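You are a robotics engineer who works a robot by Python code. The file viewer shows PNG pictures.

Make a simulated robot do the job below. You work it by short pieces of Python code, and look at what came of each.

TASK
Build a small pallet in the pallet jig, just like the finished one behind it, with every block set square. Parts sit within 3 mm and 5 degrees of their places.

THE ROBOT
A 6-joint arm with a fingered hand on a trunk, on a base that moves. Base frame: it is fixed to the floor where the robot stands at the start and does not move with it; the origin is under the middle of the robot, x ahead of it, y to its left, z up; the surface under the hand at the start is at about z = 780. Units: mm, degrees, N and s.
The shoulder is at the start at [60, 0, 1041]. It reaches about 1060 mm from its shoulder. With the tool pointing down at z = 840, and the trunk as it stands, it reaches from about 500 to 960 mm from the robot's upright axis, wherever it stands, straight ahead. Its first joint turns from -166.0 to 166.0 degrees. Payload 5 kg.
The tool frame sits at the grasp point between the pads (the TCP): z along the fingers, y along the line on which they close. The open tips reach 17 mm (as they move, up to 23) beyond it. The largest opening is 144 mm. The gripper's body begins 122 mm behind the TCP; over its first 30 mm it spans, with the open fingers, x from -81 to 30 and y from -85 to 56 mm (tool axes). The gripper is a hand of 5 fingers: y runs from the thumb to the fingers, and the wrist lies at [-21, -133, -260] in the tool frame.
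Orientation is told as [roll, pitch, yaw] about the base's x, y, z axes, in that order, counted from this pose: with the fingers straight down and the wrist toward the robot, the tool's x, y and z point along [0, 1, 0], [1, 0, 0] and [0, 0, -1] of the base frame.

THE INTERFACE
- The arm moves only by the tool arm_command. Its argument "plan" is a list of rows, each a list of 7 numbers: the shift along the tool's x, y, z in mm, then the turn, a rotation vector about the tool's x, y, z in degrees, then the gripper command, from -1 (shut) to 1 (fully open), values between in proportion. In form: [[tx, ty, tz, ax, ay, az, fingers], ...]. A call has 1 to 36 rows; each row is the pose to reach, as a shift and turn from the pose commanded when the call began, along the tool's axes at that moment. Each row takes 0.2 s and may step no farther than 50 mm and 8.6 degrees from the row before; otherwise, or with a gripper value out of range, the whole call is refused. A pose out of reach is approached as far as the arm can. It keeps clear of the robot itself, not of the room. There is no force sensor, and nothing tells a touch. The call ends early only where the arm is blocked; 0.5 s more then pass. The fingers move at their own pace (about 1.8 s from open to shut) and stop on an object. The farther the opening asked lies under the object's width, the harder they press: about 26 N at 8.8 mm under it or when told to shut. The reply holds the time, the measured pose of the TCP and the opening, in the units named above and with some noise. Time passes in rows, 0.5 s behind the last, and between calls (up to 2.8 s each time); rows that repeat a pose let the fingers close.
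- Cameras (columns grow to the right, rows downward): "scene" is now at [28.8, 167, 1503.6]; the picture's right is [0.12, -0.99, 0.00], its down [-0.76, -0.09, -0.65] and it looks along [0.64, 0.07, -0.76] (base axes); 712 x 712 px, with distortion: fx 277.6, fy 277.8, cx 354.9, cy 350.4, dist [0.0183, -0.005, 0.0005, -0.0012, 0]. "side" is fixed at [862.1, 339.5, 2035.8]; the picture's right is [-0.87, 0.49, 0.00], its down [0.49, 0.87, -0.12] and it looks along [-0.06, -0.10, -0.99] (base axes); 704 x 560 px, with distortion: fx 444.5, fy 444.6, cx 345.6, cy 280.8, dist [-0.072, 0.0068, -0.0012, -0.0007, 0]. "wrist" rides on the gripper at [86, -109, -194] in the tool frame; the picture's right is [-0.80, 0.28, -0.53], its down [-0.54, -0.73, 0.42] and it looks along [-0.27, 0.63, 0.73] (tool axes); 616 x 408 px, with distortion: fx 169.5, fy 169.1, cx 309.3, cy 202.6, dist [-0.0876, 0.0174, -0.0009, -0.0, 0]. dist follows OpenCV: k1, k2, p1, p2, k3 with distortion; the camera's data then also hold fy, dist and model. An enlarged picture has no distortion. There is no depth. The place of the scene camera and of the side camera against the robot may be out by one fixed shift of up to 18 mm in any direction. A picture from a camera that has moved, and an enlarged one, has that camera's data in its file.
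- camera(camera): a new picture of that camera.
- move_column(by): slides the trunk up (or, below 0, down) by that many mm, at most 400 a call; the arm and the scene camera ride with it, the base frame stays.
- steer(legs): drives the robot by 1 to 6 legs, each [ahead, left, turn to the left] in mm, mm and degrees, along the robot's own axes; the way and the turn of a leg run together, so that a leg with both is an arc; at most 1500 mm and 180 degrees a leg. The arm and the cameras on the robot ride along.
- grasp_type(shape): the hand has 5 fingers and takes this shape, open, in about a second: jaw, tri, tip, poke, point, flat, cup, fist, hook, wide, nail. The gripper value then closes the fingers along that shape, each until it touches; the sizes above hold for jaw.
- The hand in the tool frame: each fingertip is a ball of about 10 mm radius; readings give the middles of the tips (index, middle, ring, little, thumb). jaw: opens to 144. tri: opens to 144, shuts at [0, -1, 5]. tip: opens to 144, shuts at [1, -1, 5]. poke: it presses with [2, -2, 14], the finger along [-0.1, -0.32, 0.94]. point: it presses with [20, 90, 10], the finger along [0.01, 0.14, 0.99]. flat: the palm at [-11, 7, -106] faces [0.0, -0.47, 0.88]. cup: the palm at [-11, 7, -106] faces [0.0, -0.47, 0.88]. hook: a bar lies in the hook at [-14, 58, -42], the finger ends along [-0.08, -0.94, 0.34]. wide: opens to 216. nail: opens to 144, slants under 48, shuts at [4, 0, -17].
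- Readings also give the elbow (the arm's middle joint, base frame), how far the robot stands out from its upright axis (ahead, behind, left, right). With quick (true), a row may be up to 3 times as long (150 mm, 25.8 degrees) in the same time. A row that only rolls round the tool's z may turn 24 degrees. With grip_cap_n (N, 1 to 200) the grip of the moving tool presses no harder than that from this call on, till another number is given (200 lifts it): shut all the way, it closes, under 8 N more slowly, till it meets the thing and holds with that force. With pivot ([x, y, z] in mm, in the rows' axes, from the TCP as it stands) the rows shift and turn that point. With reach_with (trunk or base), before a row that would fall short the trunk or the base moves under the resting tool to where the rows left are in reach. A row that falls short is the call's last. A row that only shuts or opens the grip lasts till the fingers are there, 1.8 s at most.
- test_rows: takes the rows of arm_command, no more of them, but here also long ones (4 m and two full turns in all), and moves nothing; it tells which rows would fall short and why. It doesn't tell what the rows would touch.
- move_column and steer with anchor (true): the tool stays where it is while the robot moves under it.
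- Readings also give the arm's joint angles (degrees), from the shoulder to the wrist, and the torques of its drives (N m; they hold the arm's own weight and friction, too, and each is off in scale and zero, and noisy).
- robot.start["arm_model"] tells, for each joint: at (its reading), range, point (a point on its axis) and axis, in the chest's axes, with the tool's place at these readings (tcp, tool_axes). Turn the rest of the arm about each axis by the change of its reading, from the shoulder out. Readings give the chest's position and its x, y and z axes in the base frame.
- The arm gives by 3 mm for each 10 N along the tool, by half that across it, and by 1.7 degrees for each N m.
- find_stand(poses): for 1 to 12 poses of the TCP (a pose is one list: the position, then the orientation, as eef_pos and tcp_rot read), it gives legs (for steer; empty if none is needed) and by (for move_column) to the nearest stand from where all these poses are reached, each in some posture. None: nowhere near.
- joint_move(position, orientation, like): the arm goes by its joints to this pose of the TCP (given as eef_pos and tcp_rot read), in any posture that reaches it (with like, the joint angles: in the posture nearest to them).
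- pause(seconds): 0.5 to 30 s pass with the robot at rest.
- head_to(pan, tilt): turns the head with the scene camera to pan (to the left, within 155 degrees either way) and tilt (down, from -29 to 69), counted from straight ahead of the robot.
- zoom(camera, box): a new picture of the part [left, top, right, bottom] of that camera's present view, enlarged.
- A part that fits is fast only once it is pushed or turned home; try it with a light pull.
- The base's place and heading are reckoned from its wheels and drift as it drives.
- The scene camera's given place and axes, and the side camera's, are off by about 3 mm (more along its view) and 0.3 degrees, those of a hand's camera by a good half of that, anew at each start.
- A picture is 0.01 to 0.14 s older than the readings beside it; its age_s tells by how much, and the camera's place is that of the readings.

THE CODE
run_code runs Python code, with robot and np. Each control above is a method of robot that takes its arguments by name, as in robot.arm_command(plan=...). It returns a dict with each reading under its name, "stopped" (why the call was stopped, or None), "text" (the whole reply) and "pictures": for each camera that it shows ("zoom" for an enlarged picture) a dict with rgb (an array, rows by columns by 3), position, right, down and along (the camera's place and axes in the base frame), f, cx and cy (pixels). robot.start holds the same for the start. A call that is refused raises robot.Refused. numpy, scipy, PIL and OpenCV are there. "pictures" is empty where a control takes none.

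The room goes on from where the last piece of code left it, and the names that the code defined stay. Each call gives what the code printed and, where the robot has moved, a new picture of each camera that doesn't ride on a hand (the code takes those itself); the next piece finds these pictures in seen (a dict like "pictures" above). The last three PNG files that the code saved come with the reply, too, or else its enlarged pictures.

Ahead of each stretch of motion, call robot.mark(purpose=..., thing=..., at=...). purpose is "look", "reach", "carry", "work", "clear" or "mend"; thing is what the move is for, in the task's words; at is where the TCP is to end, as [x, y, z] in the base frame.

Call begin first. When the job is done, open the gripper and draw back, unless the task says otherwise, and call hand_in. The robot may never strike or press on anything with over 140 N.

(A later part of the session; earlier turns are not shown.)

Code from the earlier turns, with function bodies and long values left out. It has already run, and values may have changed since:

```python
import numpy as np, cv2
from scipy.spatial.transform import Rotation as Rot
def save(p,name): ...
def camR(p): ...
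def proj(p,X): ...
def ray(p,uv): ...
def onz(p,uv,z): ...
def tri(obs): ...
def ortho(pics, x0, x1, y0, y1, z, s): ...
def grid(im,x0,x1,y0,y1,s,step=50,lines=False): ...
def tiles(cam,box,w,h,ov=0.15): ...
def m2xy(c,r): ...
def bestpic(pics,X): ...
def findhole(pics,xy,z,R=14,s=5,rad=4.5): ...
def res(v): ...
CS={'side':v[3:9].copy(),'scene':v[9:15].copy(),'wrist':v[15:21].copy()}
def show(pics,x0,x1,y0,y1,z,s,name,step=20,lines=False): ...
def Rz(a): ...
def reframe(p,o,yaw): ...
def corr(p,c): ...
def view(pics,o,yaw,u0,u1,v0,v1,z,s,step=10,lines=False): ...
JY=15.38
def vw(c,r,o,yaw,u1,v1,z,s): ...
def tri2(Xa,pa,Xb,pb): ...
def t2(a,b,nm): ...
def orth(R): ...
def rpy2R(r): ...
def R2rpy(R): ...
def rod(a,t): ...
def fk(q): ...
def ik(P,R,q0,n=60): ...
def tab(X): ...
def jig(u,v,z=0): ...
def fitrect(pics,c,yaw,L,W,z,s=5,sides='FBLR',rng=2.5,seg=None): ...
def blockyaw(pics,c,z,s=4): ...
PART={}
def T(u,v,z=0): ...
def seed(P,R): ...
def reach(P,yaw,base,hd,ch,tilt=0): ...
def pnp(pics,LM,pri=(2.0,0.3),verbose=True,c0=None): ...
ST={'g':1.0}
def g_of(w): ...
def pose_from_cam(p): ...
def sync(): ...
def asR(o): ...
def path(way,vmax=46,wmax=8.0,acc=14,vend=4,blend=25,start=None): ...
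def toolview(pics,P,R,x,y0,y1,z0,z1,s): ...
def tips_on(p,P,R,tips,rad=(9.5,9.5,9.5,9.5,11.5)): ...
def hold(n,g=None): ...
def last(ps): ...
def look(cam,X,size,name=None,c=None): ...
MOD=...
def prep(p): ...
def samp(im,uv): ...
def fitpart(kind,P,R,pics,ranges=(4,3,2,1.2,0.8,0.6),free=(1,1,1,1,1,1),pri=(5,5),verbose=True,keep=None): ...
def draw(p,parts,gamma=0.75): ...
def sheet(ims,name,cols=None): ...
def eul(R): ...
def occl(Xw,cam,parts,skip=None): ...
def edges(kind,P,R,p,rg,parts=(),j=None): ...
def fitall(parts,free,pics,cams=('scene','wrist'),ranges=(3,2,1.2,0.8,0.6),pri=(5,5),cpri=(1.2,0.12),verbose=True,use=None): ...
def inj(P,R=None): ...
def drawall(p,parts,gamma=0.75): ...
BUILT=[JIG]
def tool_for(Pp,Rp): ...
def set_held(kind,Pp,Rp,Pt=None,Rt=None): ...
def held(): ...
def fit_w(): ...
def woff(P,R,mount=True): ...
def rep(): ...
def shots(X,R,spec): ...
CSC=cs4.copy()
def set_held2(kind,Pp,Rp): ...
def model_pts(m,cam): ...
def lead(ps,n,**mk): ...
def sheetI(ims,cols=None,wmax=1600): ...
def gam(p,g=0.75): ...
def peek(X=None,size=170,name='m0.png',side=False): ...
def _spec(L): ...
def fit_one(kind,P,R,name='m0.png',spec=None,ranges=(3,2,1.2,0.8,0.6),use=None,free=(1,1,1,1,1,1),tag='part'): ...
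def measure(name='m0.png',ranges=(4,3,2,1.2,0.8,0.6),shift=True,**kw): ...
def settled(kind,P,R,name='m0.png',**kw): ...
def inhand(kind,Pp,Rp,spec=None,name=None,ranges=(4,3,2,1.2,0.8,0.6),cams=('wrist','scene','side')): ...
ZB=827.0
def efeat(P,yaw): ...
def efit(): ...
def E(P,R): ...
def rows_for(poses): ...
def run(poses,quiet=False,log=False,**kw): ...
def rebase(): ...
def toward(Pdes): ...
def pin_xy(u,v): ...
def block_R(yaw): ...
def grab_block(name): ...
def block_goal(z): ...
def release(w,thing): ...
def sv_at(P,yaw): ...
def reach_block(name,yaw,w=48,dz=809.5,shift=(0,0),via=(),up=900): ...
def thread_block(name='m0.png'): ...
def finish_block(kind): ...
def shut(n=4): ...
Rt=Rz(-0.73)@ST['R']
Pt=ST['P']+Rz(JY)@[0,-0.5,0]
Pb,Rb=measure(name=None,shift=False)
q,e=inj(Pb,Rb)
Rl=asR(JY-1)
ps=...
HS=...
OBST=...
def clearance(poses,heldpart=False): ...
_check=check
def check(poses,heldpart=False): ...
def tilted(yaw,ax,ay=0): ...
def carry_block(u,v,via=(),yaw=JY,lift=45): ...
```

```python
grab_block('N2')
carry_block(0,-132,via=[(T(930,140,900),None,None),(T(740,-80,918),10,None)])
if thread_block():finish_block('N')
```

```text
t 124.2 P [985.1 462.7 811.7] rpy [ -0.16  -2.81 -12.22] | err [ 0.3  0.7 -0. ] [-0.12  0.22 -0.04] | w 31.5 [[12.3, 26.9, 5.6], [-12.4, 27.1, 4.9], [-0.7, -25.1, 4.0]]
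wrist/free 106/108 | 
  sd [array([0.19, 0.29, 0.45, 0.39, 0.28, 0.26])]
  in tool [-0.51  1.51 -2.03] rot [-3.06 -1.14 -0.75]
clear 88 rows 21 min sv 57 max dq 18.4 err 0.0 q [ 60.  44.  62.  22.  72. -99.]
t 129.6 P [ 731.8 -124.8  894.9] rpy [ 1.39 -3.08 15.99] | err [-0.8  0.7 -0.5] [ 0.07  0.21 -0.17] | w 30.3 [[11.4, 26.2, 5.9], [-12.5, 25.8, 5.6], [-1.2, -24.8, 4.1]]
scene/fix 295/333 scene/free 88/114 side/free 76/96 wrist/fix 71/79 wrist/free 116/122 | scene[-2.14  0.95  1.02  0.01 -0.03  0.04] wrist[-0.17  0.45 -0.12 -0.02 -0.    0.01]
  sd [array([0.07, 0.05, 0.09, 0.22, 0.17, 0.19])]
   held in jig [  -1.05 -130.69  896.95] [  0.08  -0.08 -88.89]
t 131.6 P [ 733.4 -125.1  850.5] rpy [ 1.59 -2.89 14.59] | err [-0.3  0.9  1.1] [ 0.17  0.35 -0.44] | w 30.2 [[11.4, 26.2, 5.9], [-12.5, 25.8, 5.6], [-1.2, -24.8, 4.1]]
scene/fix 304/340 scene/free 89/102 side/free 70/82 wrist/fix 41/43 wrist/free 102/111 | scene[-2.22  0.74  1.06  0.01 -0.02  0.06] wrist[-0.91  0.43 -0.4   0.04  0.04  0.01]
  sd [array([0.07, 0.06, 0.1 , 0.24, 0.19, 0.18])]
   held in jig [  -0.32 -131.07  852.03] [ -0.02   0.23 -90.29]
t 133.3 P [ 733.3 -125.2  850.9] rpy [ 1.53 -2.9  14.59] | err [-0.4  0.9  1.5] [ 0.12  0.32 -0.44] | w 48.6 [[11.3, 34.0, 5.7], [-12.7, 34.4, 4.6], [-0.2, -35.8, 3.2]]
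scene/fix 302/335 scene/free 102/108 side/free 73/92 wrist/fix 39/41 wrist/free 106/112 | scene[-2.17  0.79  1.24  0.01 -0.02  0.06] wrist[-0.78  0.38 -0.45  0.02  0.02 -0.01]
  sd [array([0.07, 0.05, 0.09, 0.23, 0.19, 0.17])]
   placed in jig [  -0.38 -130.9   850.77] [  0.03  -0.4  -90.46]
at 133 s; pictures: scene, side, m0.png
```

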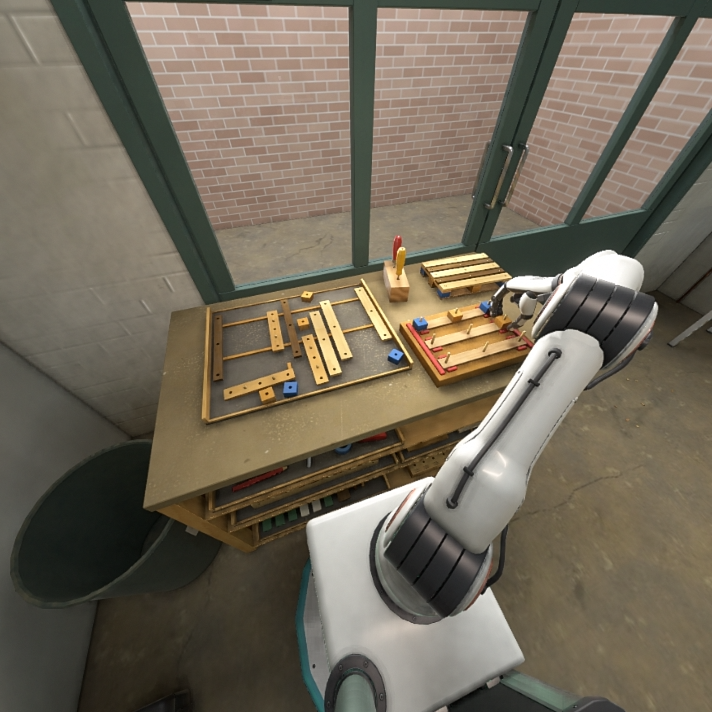

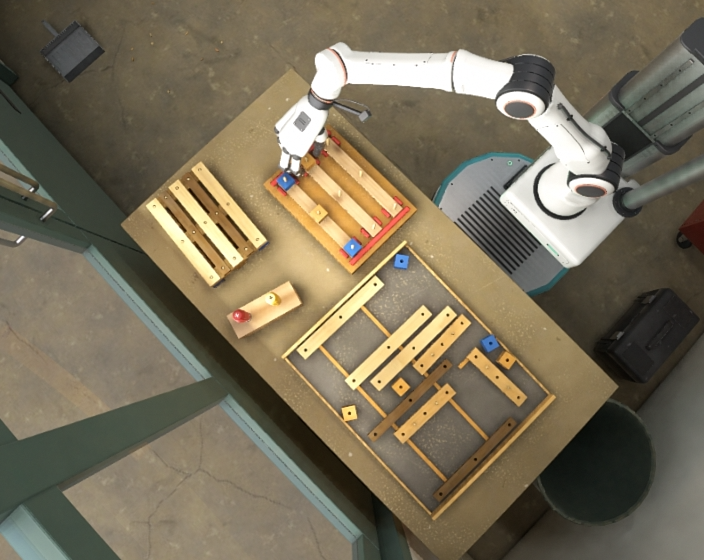

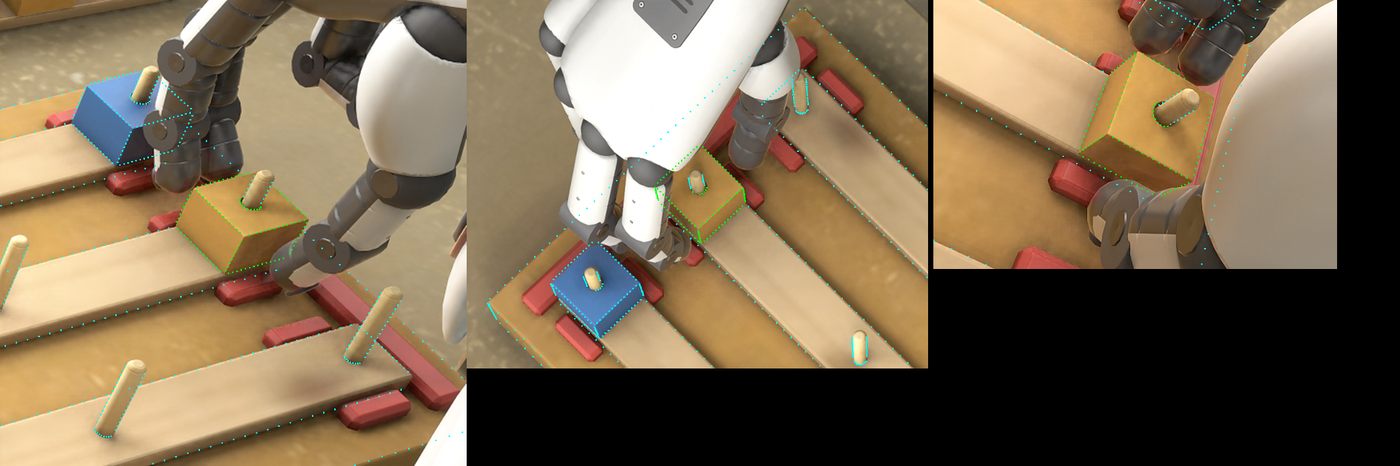

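```python
reach_block('N1',tilted(PART['N1']['yaw'],-3),dz=811.8,via=[(T(740,-80,920),10,None),(T(900,130,915),-5,None)])
peek(size=130,name='m1.png')
assert np.linalg.norm(ST['Pm']-ST['P'])<3
grab_block('N1')
carry_block(0,0,via=[(T(930,200,900),None,None),(T(740,-40,918),10,None)])
if thread_block():finish_block('N')
```

```text
clear 103 rows 23 min sv 47 max dq 14.6 err 0.0 q [ -7.  62.  43. -48.  55.  40.]
t 139.0 P [968.1 534.2 810.9] rpy [ -0.08  -2.9  -17.63] | err [ 0.6 -1.2 -0.9] [-0.04  0.12 -0.18] | w 48.5 [[11.3, 34.0, 5.7], [-12.7, 34.4, 4.6], [-0.2, -35.8, 3.2]]
t 140.9 P [966.2 534.8 811.5] rpy [ -0.08  -2.8  -17.69] | err [-1.5 -0.2 -0.1] [-0.01  0.21 -0.24] | w 31.7 [[12.6, 24.8, 5.4], [-13.1, 24.9, 4.3], [0.0, -25.6, 3.4]]
wrist/free 103/107 | 
  sd [array([0.19, 0.27, 0.42, 0.4 , 0.29, 0.27])]
  in tool [ 1.08 -0.4  -1.36] rot [-3.   -0.13  0.28]
clear 119 rows 19 min sv 50 max dq 21.8 err 0.0 q [ 54.  24.  93.  32.  55. -98.]
t 145.8 P [698.6   0.3 896.3] rpy [ 0.23 -3.25 14.89] | err [-1.  -0.3  0.1] [ 0.03 -0.05 -0.45] | w 31.7 [[12.6, 24.8, 5.4], [-13.1, 24.9, 4.3], [0.0, -25.6, 3.4]]
scene/fix 445/506 scene/free 97/115 side/free 65/74 wrist/fix 80/94 wrist/free 112/118 | scene[-1.3  -0.27  0.61  0.06 -0.04  0.05] wrist[ 0.17  0.8  -0.58  0.01  0.01  0.03]
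  sd [array([0.07, 0.07, 0.1 , 0.26, 0.19, 0.19])]
   held in jig [ -0.9    1.24 897.16] [ -0.09   0.25 -90.22]
t 147.7 P [700.2   1.4 850. ] rpy [ 0.33 -3.23 15.02] | err [-0.4  1.4 -0.1] [ 0.34  0.16 -0.54] | w 31.7 [[12.6, 24.8, 5.4], [-13.1, 24.9, 4.3], [0.0, -25.6, 3.4]]
scene/fix 374/420 scene/free 93/100 side/free 61/69 wrist/fix 51/54 wrist/free 102/108 | scene[-1.6   0.42  0.72  0.04 -0.05  0.02] wrist[-0.29 -0.18 -0.51 -0.01  0.02  0.01]
  sd [array([0.06, 0.07, 0.11, 0.27, 0.19, 0.2 ])]
   held in jig [ -0.19   0.98 851.12] [ -0.01  -0.09 -90.15]
t 149.4 P [701.2   0.7 850. ] rpy [ 0.27 -3.12 15.34] | err [0.6 0.8 0. ] [ 0.24  0.25 -0.22] | w 49.1 [[13.1, 33.0, 6.2], [-12.4, 33.8, 5.0], [0.4, -35.1, 3.7]]
scene/fix 373/413 scene/free 86/101 side/free 61/73 wrist/fix 53/58 wrist/free 100/106 | scene[-0.93  0.07  0.29  0.04 -0.04  0.02] wrist[-0.86  0.49 -0.37  0.03  0.02  0.01]
  sd [array([0.07, 0.07, 0.11, 0.27, 0.2 , 0.21])]
   placed in jig [  0.28   1.2  850.71] [ -0.33  -0.34 -90.07]
at 149 s; pictures: scene, side, m1.png, m0.png
```

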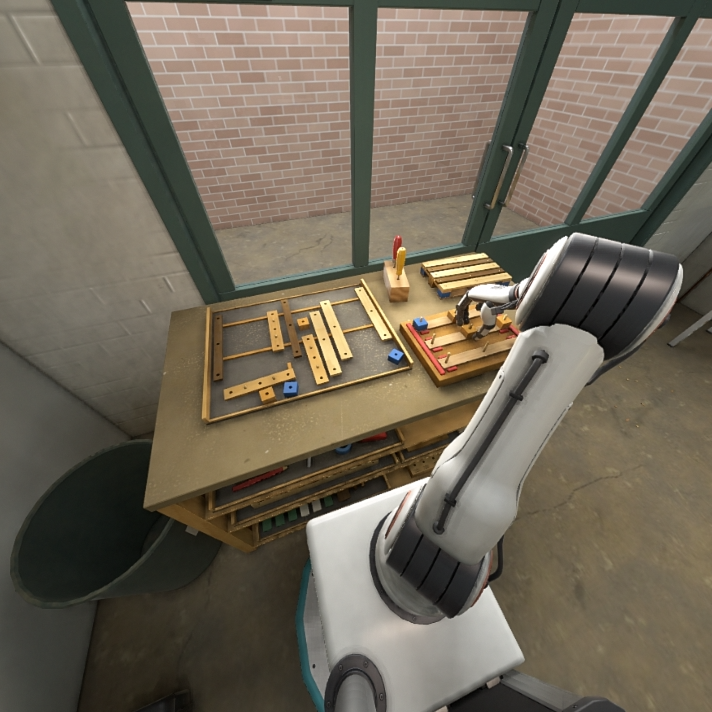

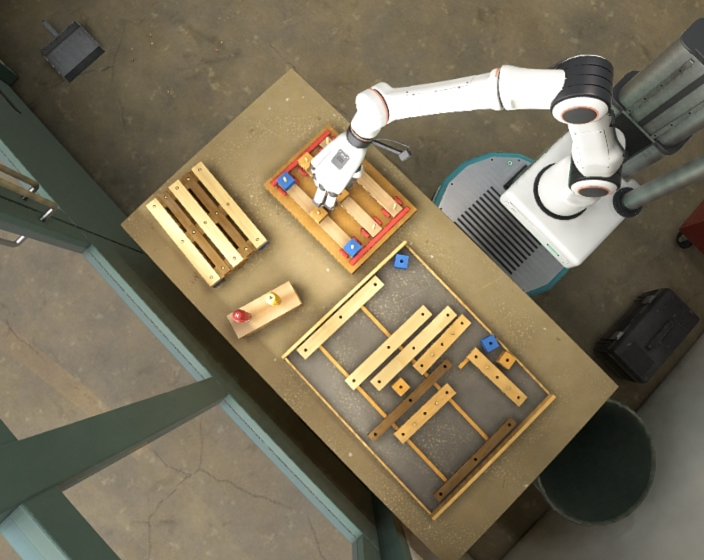

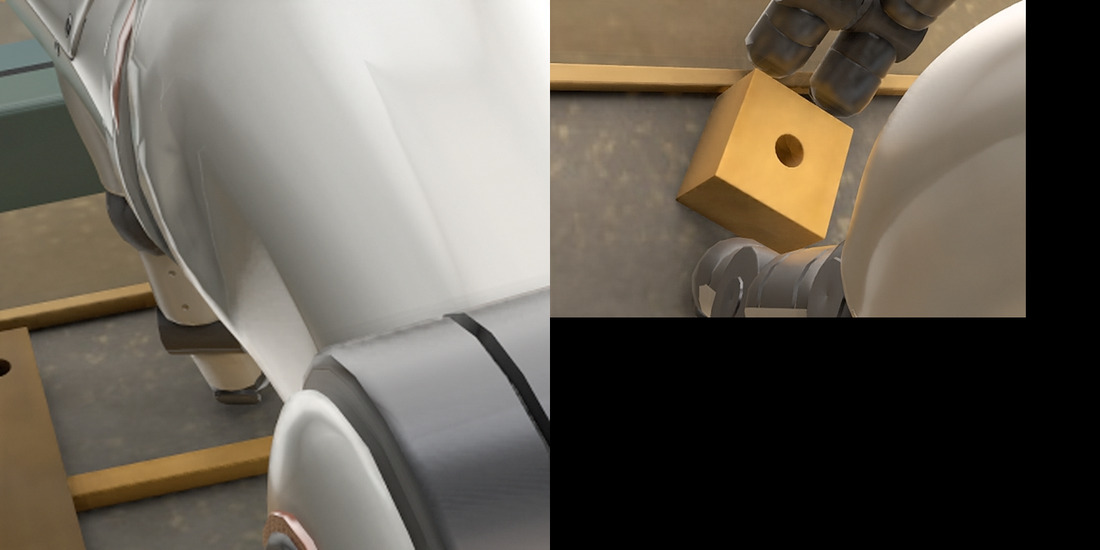

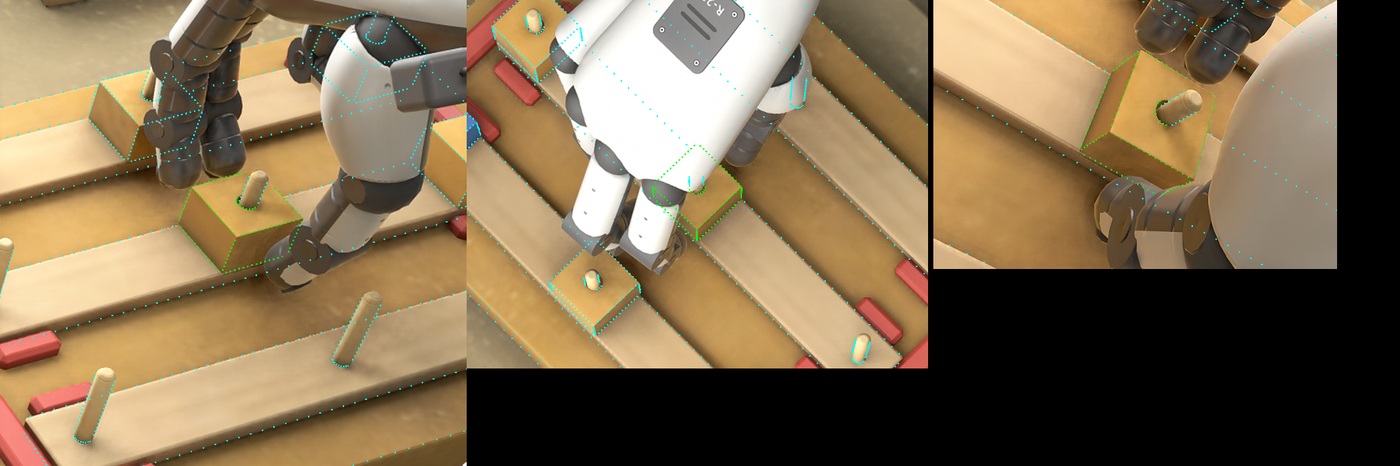

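```python
reach_block('N3',PART['N3']['yaw'],via=[(T(760,60,920),14,None)])
peek(size=130,name='m1.png')
assert np.linalg.norm(ST['Pm']-ST['P'])<3
grab_block('N3')
carry_block(0,132,via=[(T(850,250,900),None,None)])
if thread_block():finish_block('N')
```

```text
clear 169 rows 19 min sv 49 max dq 9.5 err 0.0 q [ -5.  34.  91. -14.  22.   6.]
t 154.4 P [813.2 542.8 810. ] rpy [-0.14  0.13 13.95] | err [0.8 0.2 0.5] [-0.17  0.1  -0.42] | w 49.2 [[13.1, 33.0, 6.2], [-12.4, 33.8, 5.0], [0.4, -35.1, 3.7]]
t 156.3 P [813.2 542.9 810. ] rpy [-0.12  0.12 13.93] | err [0.6 0.3 0.4] [-0.15  0.09 -0.44] | w 30.7 [[11.3, 26.1, 5.5], [-13.4, 24.8, 5.9], [0.2, -26.4, 4.5]]
wrist/free 113/117 | 
  sd [array([0.18, 0.25, 0.43, 0.39, 0.28, 0.26])]
  in tool [ 0.77 -1.54 -3.45] rot [-0.29 -0.13 -2.01]
clear 186 rows 16 min sv 52 max dq 11.3 err 0.0 q [ 43.  11. 111.  32.  46. -90.]
t 160.7 P [665.  128.2 894.7] rpy [ 0.15 -0.38 17.72] | err [-0.5 -0.3  0.7] [-0.1   0.01 -0.12] | w 30.6 [[11.3, 26.1, 5.5], [-13.4, 24.8, 5.9], [0.2, -26.4, 4.5]]
scene/fix 325/395 scene/free 106/114 side/free 31/40 wrist/fix 68/70 wrist/free 113/120 | scene[-0.34 -0.28  0.24  0.1  -0.06 -0.03] wrist[-0.12  0.59 -0.83  0.03 -0.    0.  ]
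  sd [array([0.08, 0.11, 0.14, 0.26, 0.19, 0.19])]
   held in jig [ -0.56 132.9  897.27] [ -0.15  -0.02 -89.73]
t 163.0 P [666.  127.5 848.1] rpy [ 0.15 -0.27 17.21] | err [-0.  -0.6  0.3] [-0.19  0.25 -0.35] | w 30.6 [[11.3, 26.1, 5.5], [-13.4, 24.8, 5.9], [0.2, -26.4, 4.5]]
scene/fix 231/291 scene/free 67/94 side/free 32/37 wrist/fix 47/55 wrist/free 81/98 | scene[-0.09 -0.2   0.04  0.08 -0.05 -0.04] wrist[ 0.15  0.68 -0.65  0.02  0.    0.01]
  sd [array([0.09, 0.12, 0.17, 0.33, 0.24, 0.26])]
   held in jig [  0.31 132.18 850.91] [  0.03   1.59 -89.8 ]
t 164.7 P [665.9 127.5 848.3] rpy [ 0.15 -0.28 17.21] | err [-0.1 -0.6  0.4] [-0.18  0.24 -0.36] | w 48.5 [[13.1, 33.6, 6.0], [-12.5, 33.7, 6.1], [1.0, -35.4, 3.7]]
scene/fix 218/269 scene/free 90/104 side/free 36/41 wrist/fix 46/53 wrist/free 103/110 | scene[ 0.2  -0.26 -0.13  0.08 -0.04 -0.03] wrist[ 0.05  0.81 -0.65  0.02  0.    0.02]
  sd [array([0.09, 0.11, 0.16, 0.28, 0.24, 0.22])]
   placed in jig [  0.18 132.22 850.57] [  0.     1.14 -89.04]
at 165 s; pictures: scene, side, m1.png, m0.png
```

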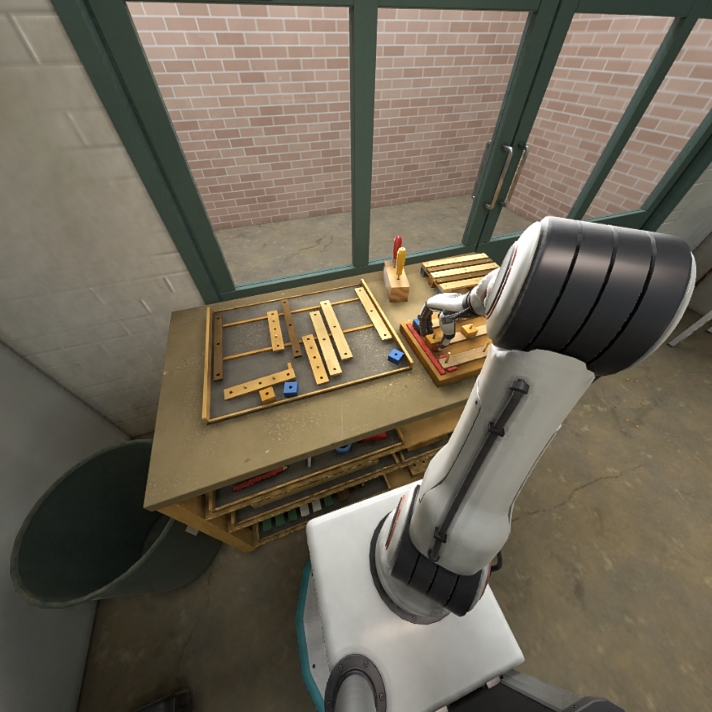

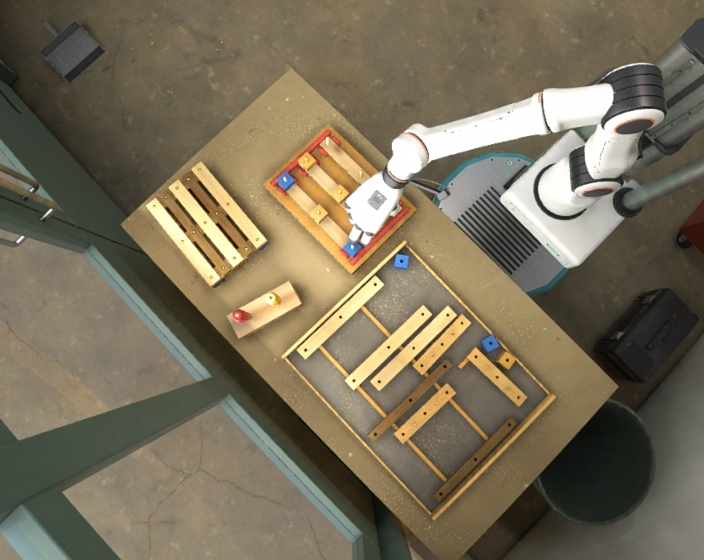

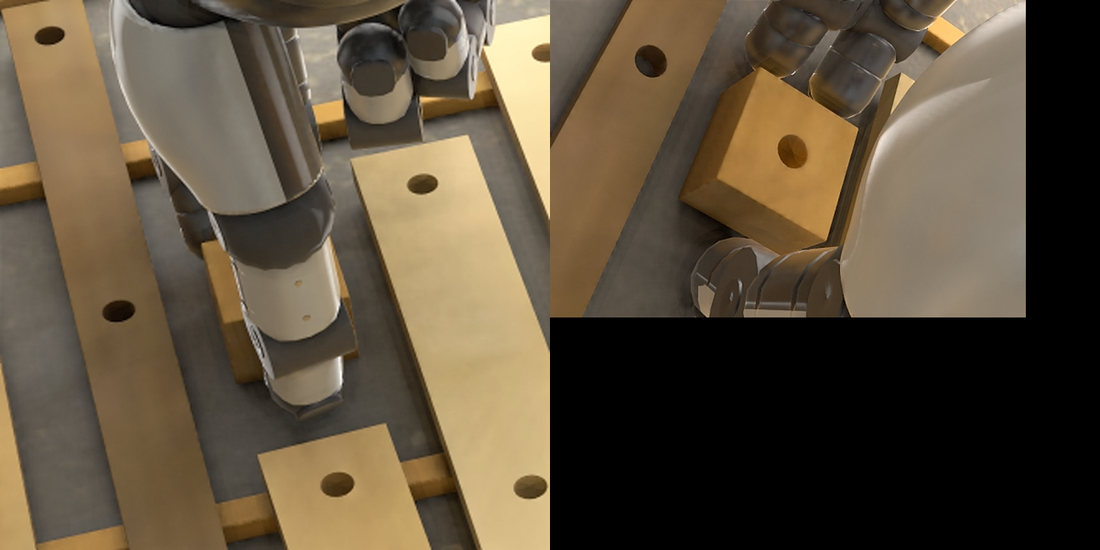

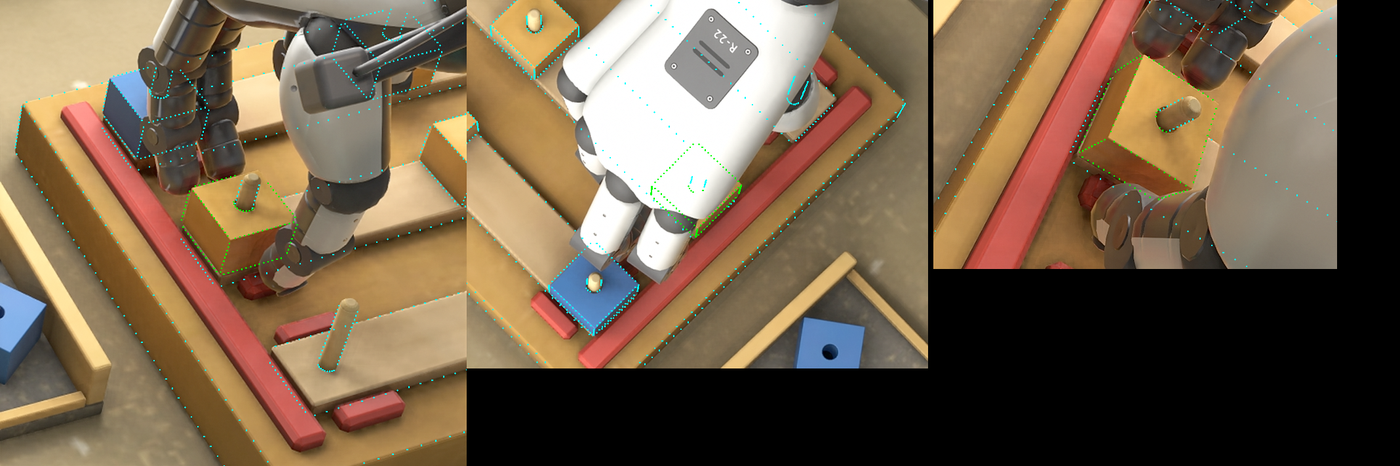

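```python
reach_block('N5',PART['N5']['yaw']+90,w=46,dz=812,shift=(1.5,2.5),via=[(T(690,200,915),62,None)])
peek(size=130,name='m1.png')
assert np.linalg.norm(ST['Pm']-ST['P'])<3
grab_block('N5')
carry_block(-82,0,via=[(T(660,400,900),None,None),(T(620,0,918),35,None)])
if thread_block():finish_block('N')
```

```text
clear 197 rows 19 min sv 83 max dq 5.2 err 0.0 q [ -11.   23.  108.   27.   68. -134.]
t 169.5 P [521.1 627.4 811.8] rpy [  0.22  -0.05 112.27] | err [-1.3 -0.3 -0.2] [-0.04  0.23 -0.23] | w 47.8 [[11.7, 34.2, 5.9], [-13.1, 34.0, 5.3], [0.5, -35.4, 3.4]]
t 171.5 P [521.1 627.5 811.9] rpy [  0.22  -0.03 112.27] | err [-0.8 -0.2 -0. ] [-0.06  0.22 -0.23] | w 30.6 [[11.9, 25.2, 5.1], [-12.9, 24.2, 5.4], [0.6, -27.5, 3.5]]
wrist/free 110/113 | 
  sd [array([0.2 , 0.26, 0.46, 0.42, 0.3 , 0.31])]
  in tool [ 1.44 -1.24 -0.47] rot [-0.29  0.57 -0.93]
clear 275 rows 21 min sv 107 max dq 5.5 err 0.0 q [  60.   18.  101.   28.   59. -104.]
t 176.7 P [623.  -21.8 897.5] rpy [-0.73  0.05 16.39] | err [ 1.3 -0.5  0.4] [-0.02  0.31 -0.16] | w 29.6 [[11.4, 24.1, 5.7], [-12.9, 24.2, 5.4], [0.6, -27.5, 3.5]]
scene/fix 526/590 scene/free 105/117 side/free 57/67 wrist/fix 75/84 wrist/free 113/121 | scene[-1.9   0.59  1.28  0.05 -0.03  0.03] wrist[-1.07  1.31 -0.92  0.05  0.04  0.03]
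  sd [array([0.07, 0.07, 0.11, 0.25, 0.19, 0.19])]
   held in jig [-81.29   0.8  897.09] [ -1.01  -0.42 -89.32]
t 178.8 P [620.8 -21.8 852.2] rpy [-0.38 -0.92 15.99] | err [-0.7  0.2  1.2] [-0.09  0.33  0.13] | w 29.4 [[11.4, 24.1, 5.7], [-12.9, 24.2, 5.4], [0.6, -27.5, 3.5]]
scene/fix 315/361 scene/free 92/104 side/free 53/59 wrist/fix 53/53 wrist/free 98/109 | scene[ 0.96  0.31 -0.25  0.05 -0.01 -0.04] wrist[ 0.37  0.23 -0.88  0.02  0.01  0.  ]
  sd [array([0.08, 0.09, 0.14, 0.3 , 0.21, 0.2 ])]
   held in jig [-82.51  -0.1  851.85] [ -0.58  -0.54 -89.86]
t 180.5 P [620.6 -21.4 852.1] rpy [-0.37 -0.92 15.98] | err [-0.9  0.6  1.1] [-0.09  0.33  0.13] | w 48.0 [[13.5, 34.0, 5.6], [-12.2, 34.5, 5.8], [0.1, -36.1, 4.3]]
scene/fix 308/356 scene/free 96/105 side/free 59/66 wrist/fix 54/58 wrist/free 108/114 | scene[ 0.99  0.05 -0.31  0.03 -0.   -0.  ] wrist[ 0.11  0.28 -0.66  0.02  0.02 -0.  ]
  sd [array([0.07, 0.08, 0.14, 0.27, 0.2 , 0.21])]
   placed in jig [-82.6    0.61 850.81] [ -0.34  -0.45 -89.57]
at 181 s; pictures: scene, side, m1.png, m0.png
```

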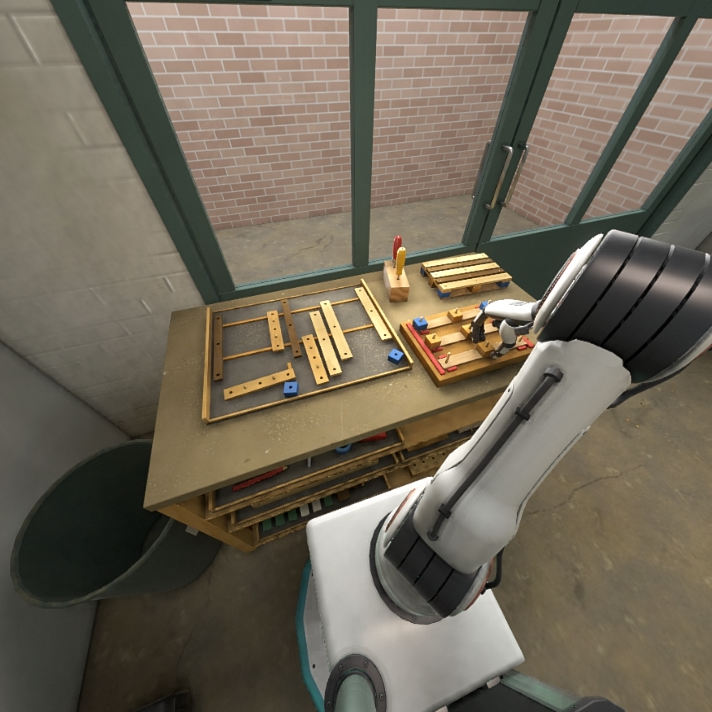

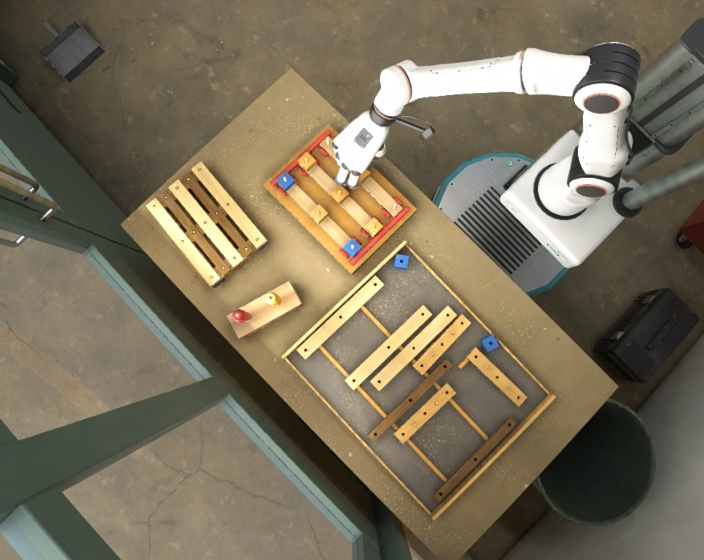

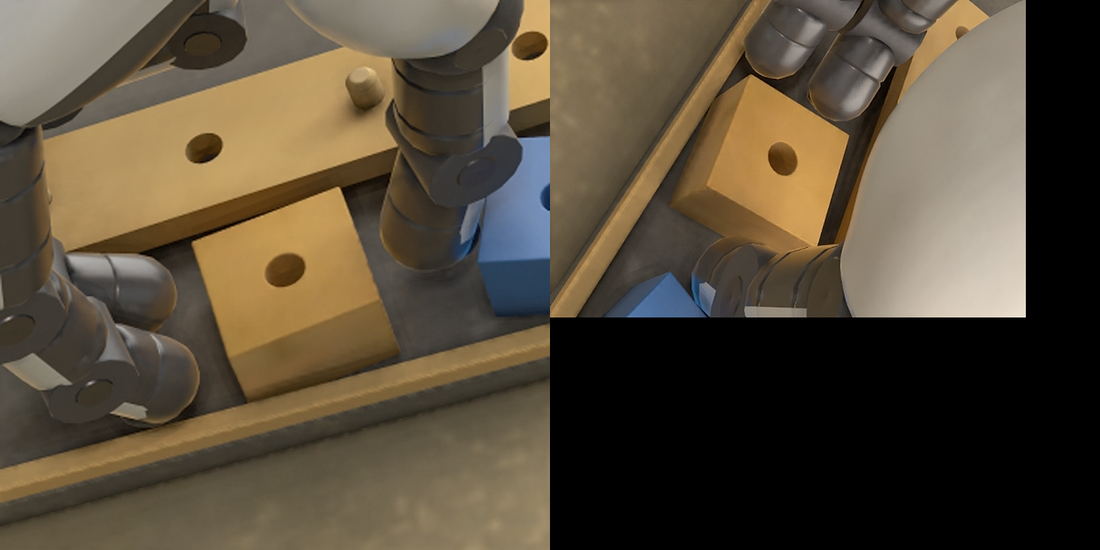

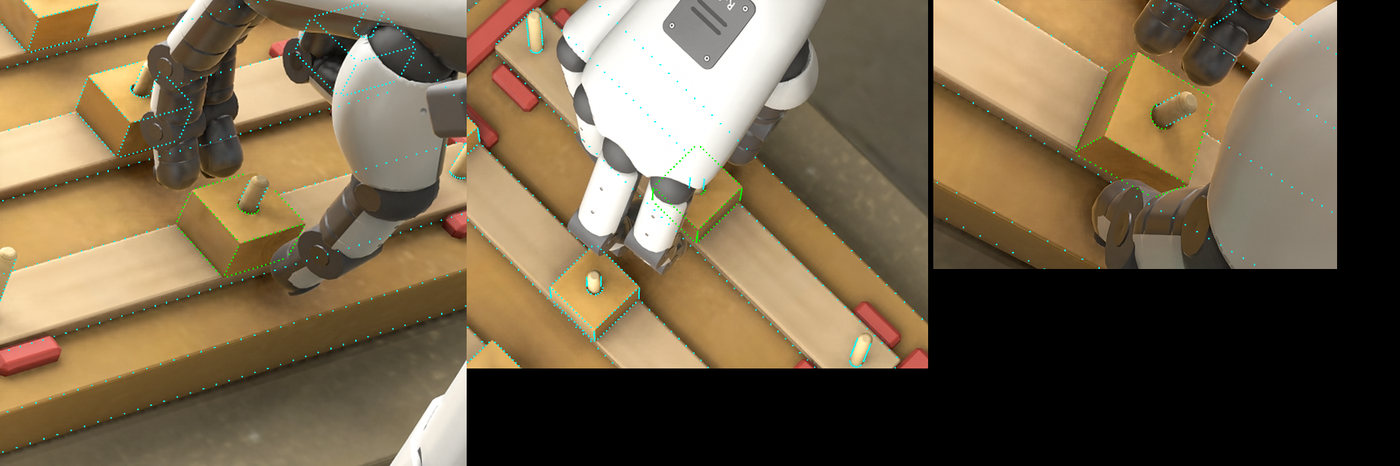

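```python
def remeasure_block(n):
    p=[look('side',PART[n]['c'],160,None,CS['side'])];h=findhole(p,PART[n]['c'][:2],813,R=16);c=h['X'];y=blockyaw(p,c,813);r=fitrect(p,c,y,35.7,35.7,813,rng=1.0)
    print(n,'moved',(c-PART[n]['c']).round(1),'yaw',round(r[1],1),'was',round(PART[n]['yaw'],1),tab(c).round(1));PART[n]=dict(c=c,yaw=r[1])
remeasure_block('K4');remeasure_block('K3')
reach_block('K4',PART['K4']['yaw']+90,w=46,dz=811,shift=(-1,0),via=[(T(640,120,915),50,None)])
peek(size=130,name='m1.png')
assert np.linalg.norm(ST['Pm']-ST['P'])<3
grab_block('K4')
carry_block(-82,-132,via=[(T(650,340,900),None,None),(T(610,-40,920),35,None)])
if thread_block():finish_block('K')
```

```text
K4 moved [ 0.1 -0.3  0. ] yaw -0.4 was -0.6 [659.  413.9]
K3 moved [0.  0.3 0. ] yaw -38.5 was -38.5 [679.7  82.4]
clear 271 rows 20 min sv 102 max dq 5.8 err 0.0 q [  -3.   14.  120.   38.   54. -125.]
t 185.5 P [537.7 560.9 810.6] rpy [ 0.07 -0.09 89.34] | err [ 0.4 -0.8 -0.4] [ 0.09  0.07 -0.23] | w 49.0 [[11.9, 33.5, 5.4], [-12.4, 31.7, 5.7], [-0.1, -35.5, 4.4]]
t 187.4 P [537.7 560.9 810.4] rpy [ 0.11 -0.06 89.32] | err [ 0.3 -0.6 -0.5] [ 0.06  0.11 -0.25] | w 31.6 [[12.0, 25.0, 5.5], [-12.5, 25.9, 5.2], [0.0, -25.9, 3.9]]
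wrist/free 104/107 | 
  sd [array([0.22, 0.26, 0.47, 0.43, 0.3 , 0.33])]
  in tool [-1.57 -0.49 -1.81] rot [-0.23  0.62  1.3 ]
clear 278 rows 22 min sv 91 max dq 6.4 err 0.0 q [  65.   36.   74.   21.   69. -103.]
t 192.9 P [ 655.1 -144.5  895.2] rpy [-0.84 -0.24 14.02] | err [-0.1  1.4 -0.5] [-0.08 -0.09 -0.3 ] | w 31.6 [[12.0, 25.0, 5.5], [-12.5, 25.9, 5.2], [0.0, -25.9, 3.9]]
scene/fix 290/342 scene/free 81/106 side/free 67/76 wrist/fix 56/70 wrist/free 102/105 | scene[ 0.61  0.26  0.24  0.04 -0.01 -0.03] wrist[-0.6   0.32 -0.49  0.01 -0.02 -0.03]
  sd [array([0.07, 0.06, 0.1 , 0.26, 0.18, 0.2 ])]
   held in jig [ -82.15 -129.92  897.07] [ -0.62  -0.54 -89.95]
t 194.8 P [ 655.9 -146.8  851.5] rpy [-0.1  -0.73 14.07] | err [0.2 0.7 1.9] [ 0.06  0.08 -0.2 ] | w 31.6 [[12.0, 25.0, 5.5], [-12.5, 25.9, 5.2], [0.0, -25.9, 3.9]]
scene/fix 319/342 scene/free 81/85 side/free 53/58 wrist/fix 34/47 wrist/free 86/89 | scene[ 0.4   0.74  0.32  0.07 -0.03 -0.07] wrist[-1.09  0.36 -1.01  0.01  0.07  0.  ]
  sd [array([0.08, 0.07, 0.12, 0.29, 0.22, 0.2 ])]
   held in jig [ -82.05 -132.51  851.62] [  0.16  -0.15 -90.02]
t 196.5 P [ 655.6 -146.5  851.5] rpy [-0.13 -0.75 14.08] | err [-0.1  0.9  1.9] [ 0.04  0.05 -0.2 ] | w 49.7 [[13.4, 34.2, 6.2], [-11.4, 34.7, 5.1], [-0.6, -36.3, 3.7]]
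scene/fix 307/323 scene/free 89/103 side/free 67/72 wrist/fix 53/54 wrist/free 101/102 | scene[ 0.56  0.65  0.22  0.06 -0.03 -0.07] wrist[-1.03  0.6  -0.94 -0.    0.06  0.01]
  sd [array([0.08, 0.06, 0.11, 0.26, 0.21, 0.19])]
   placed in jig [ -82.08 -131.95  850.78] [ -0.02  -0.34 -89.96]
at 196 s; pictures: scene, side, m1.png, m0.png
```

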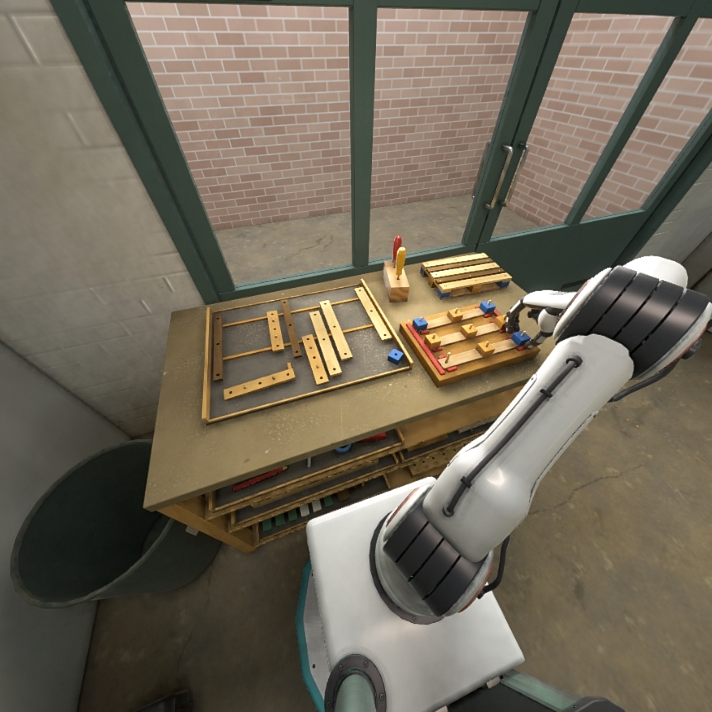

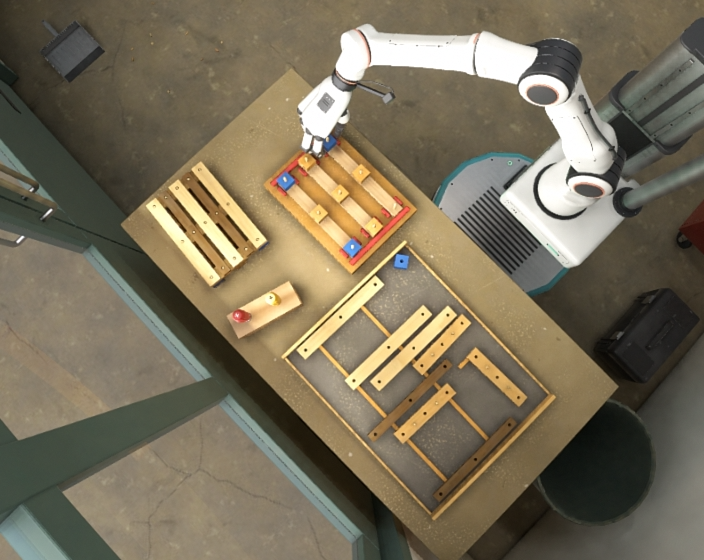

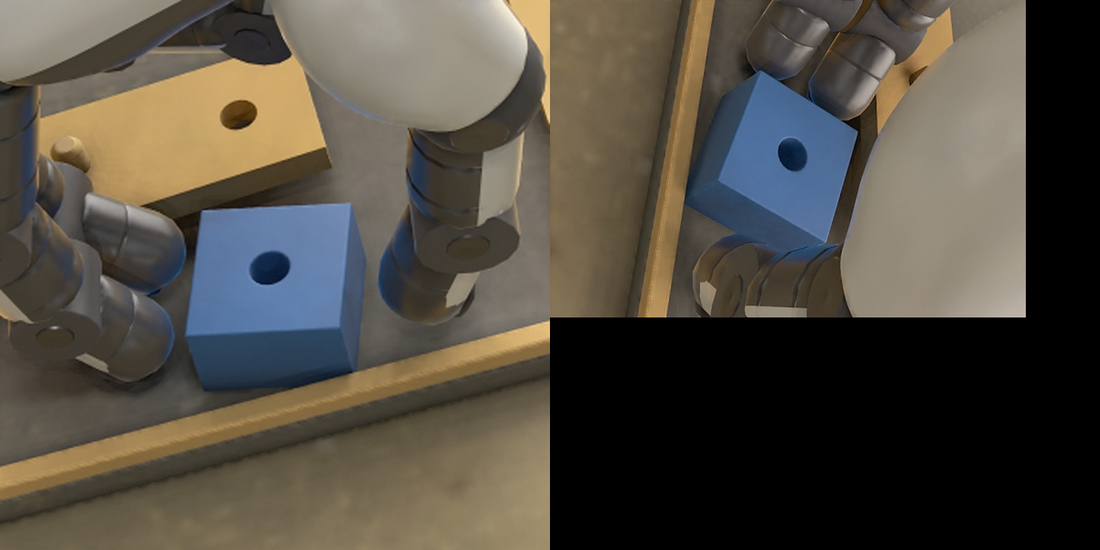

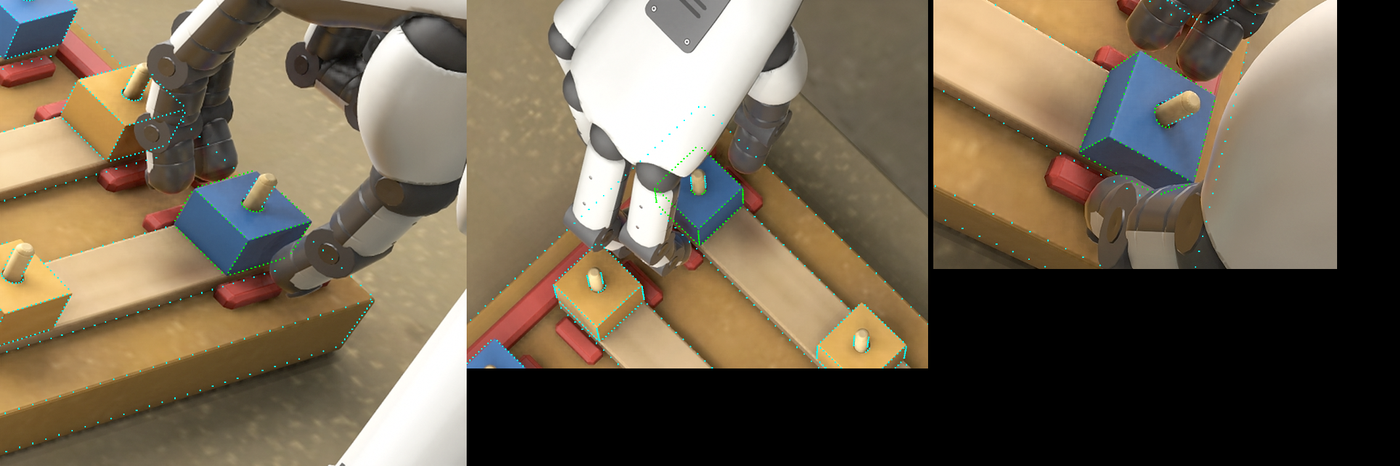

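```python
Rk=asR(30);c=PART['K3']['c'];Pk=c-Rk[:,1]*34.5;Pk[2]=826.9;dv=T(0,24)
robot.mark(purpose='reach',thing='blue block (draw it off the wall)',at=list(map(float,Pk)))
P0=ST['P'].copy();P0[2]=908
ps=path([(P0,None,None),(Pk+[0,-15,85],Rk,None),(Pk+[0,0,25],None,None),(Pk+[0,0,5],None,None,10),(Pk,None,None,3)],blend=12,vend=2)
assert check(ps);run(ps);print(ST['r']['joint torques'])
peek(c,size=140,name='m1.png')
robot.mark(purpose='work',thing='blue block (draw it off the wall)',at=list(map(float,Pk+dv)))
ps=path([(Pk+dv,None,None,8)],blend=0,vend=3);run(ps)
Pb,Rb=inhand('K',c+dv*0.9,Rz(-38.5),cams=('wrist','scene'),ranges=(6,5,4,3,2,1.2,0.8,0.6),name='m0.png');print(tab(Pb),Pb[2],eul(Rb))
```

```text
clear 248 rows 17 min sv 79 max dq 8.2 err 0.0 q [  36.    7.  127.   45.   41. -107.]
t 200.2 P [609.  229.7 829.4] rpy [ 0.1  -0.09 29.89] | err [-0.2  1.4  2.5] [ 0.13 -0.03 -0.11] | w 50.0 [[13.1, 33.9, 4.7], [-11.4, 34.7, 5.1], [-0.6, -36.3, 3.7]]
[0.61, -18.47, 0.71, -12.21, 0.98, 0.37, 0.05]
t 201.4 P [604.6 251.9 829.5] rpy [-0.19 -0.32 29.79] | err [1.1 0.3 2.6] [-0.01 -0.37 -0.21] | w 48.7 [[12.9, 34.0, 6.2], [-12.1, 33.2, 5.2], [-0.6, -36.3, 3.7]]
wrist/free 23/27 scene/free 26/29 | wrist[-0.44  0.28 -0.38  0.01  0.02  0.01]
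  sd [array([1.68, 1.28, 1.93, 0.74, 1.07, 1.23])]
  in tool [-1.44 34.05 19.19] rot [-12.76  -0.3   20.08]
[680.99964819 104.78034041] 810.4938687222926 [-12.52475551  -0.5888355  -40.13615249]
at 201 s; pictures: scene, side, m1.png, m0.png
```

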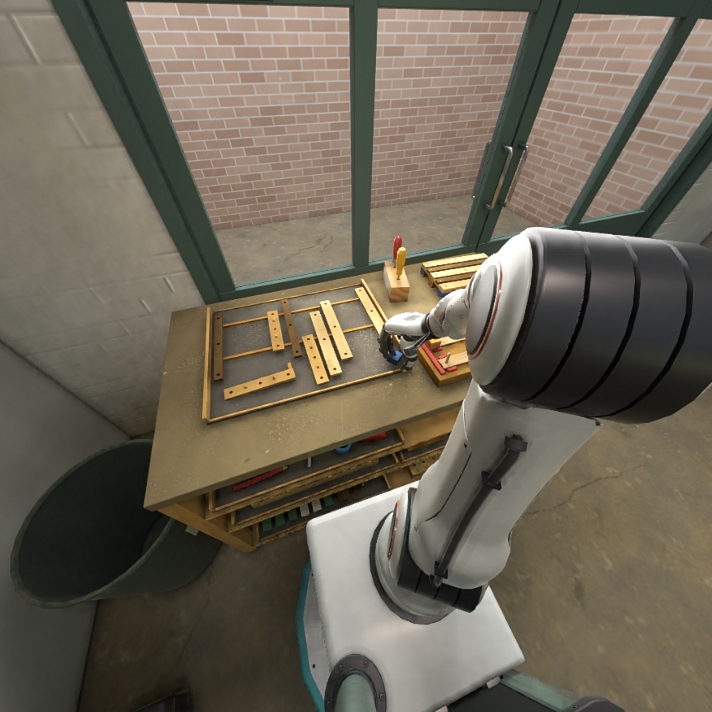

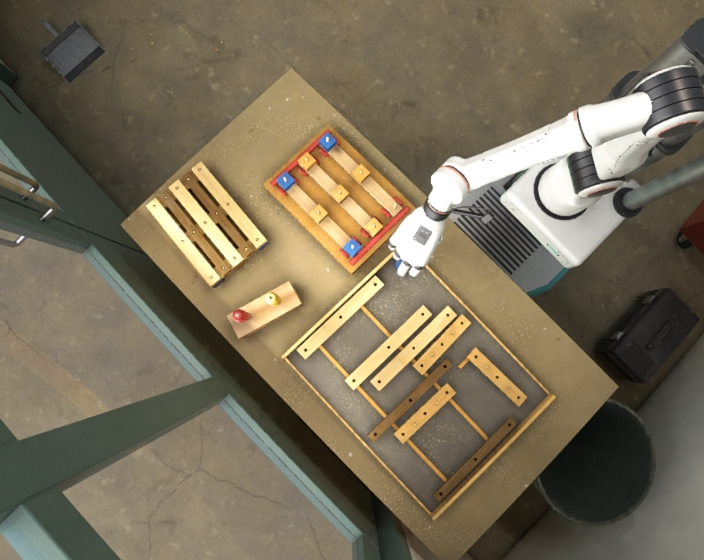

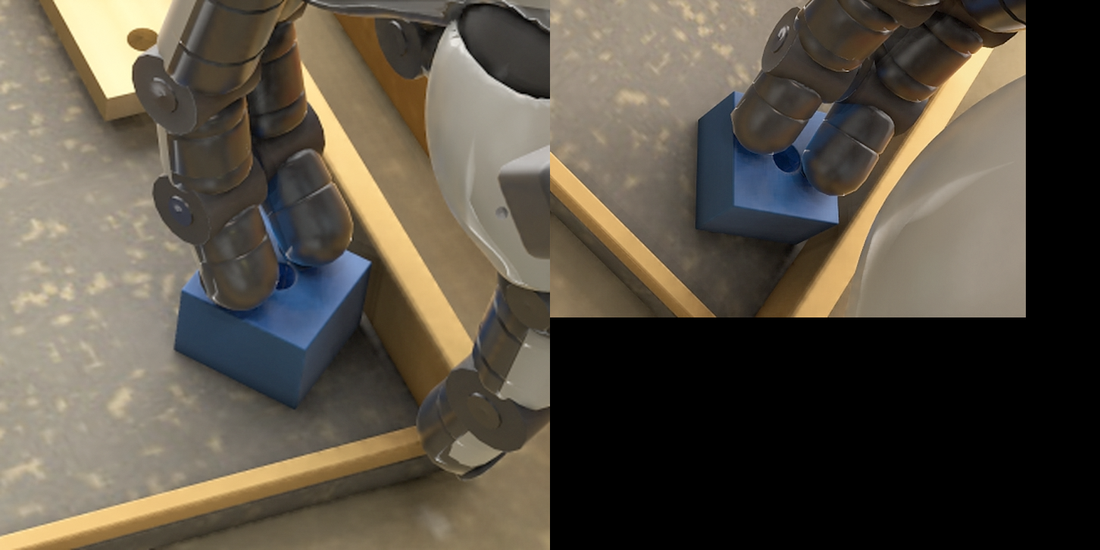

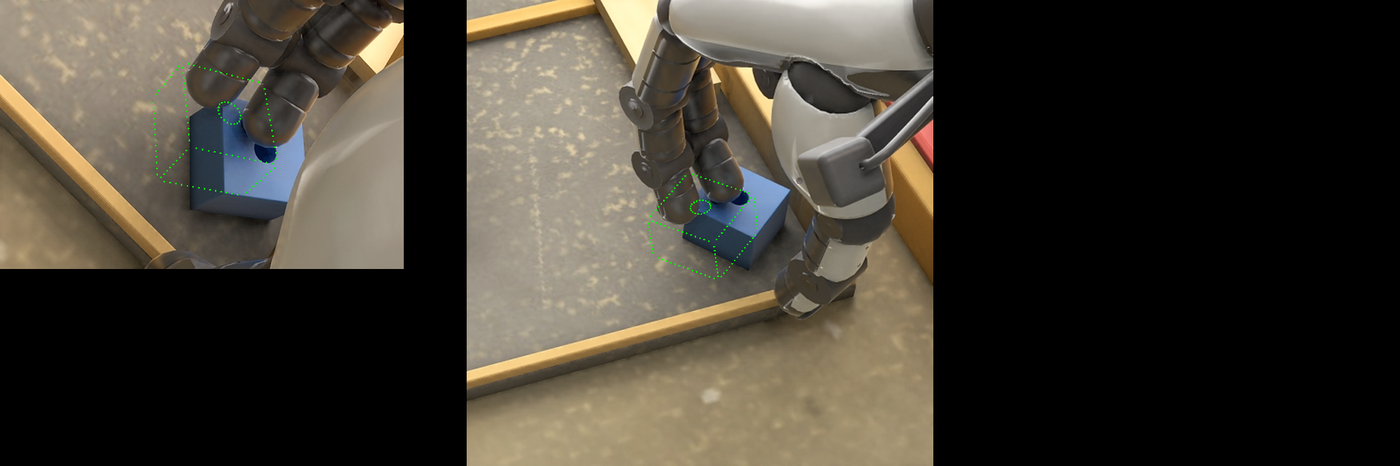

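```python
pics=shots(c+T(0,4),Rz(-38.5),{'scene':[([0,0,-10],160)],'wrist':[([0,0,-10],130)]})
parts,pc=fitall([('K',c+T(0,4),Rz(-39))],{0:(1,1,0,0,0,1)},pics,cams=('wrist',),ranges=(5,4,3,2,1.2,0.8,0.6),cpri=(0.6,0.05))
_,Pb,Rb=parts[0];print(tab(Pb),Pb[2],eul(Rb))
a=look('scene',ST['Pm']+ST['Rm']@[0,35,8],60,None,CSC);b=look('wrist',ST['Pm']+ST['Rm']@[0,35,8],70,None,ST['cw'])
sheetI([drawall(p,parts) for k in pc for p in pc[k]]+[gam(a),gam(b)],2,1300).save('m0.png')
```

```text
scene/free 77/77 wrist/free 73/74 | wrist[-0.68  0.27 -0.21  0.01  0.02  0.  ]
  sd [array([0.07, 0.08, 0.28])]
[679.05665451  86.61181601] 813.0 [  0.           0.         -38.10149864]
at 201 s; pictures: m0.png
```

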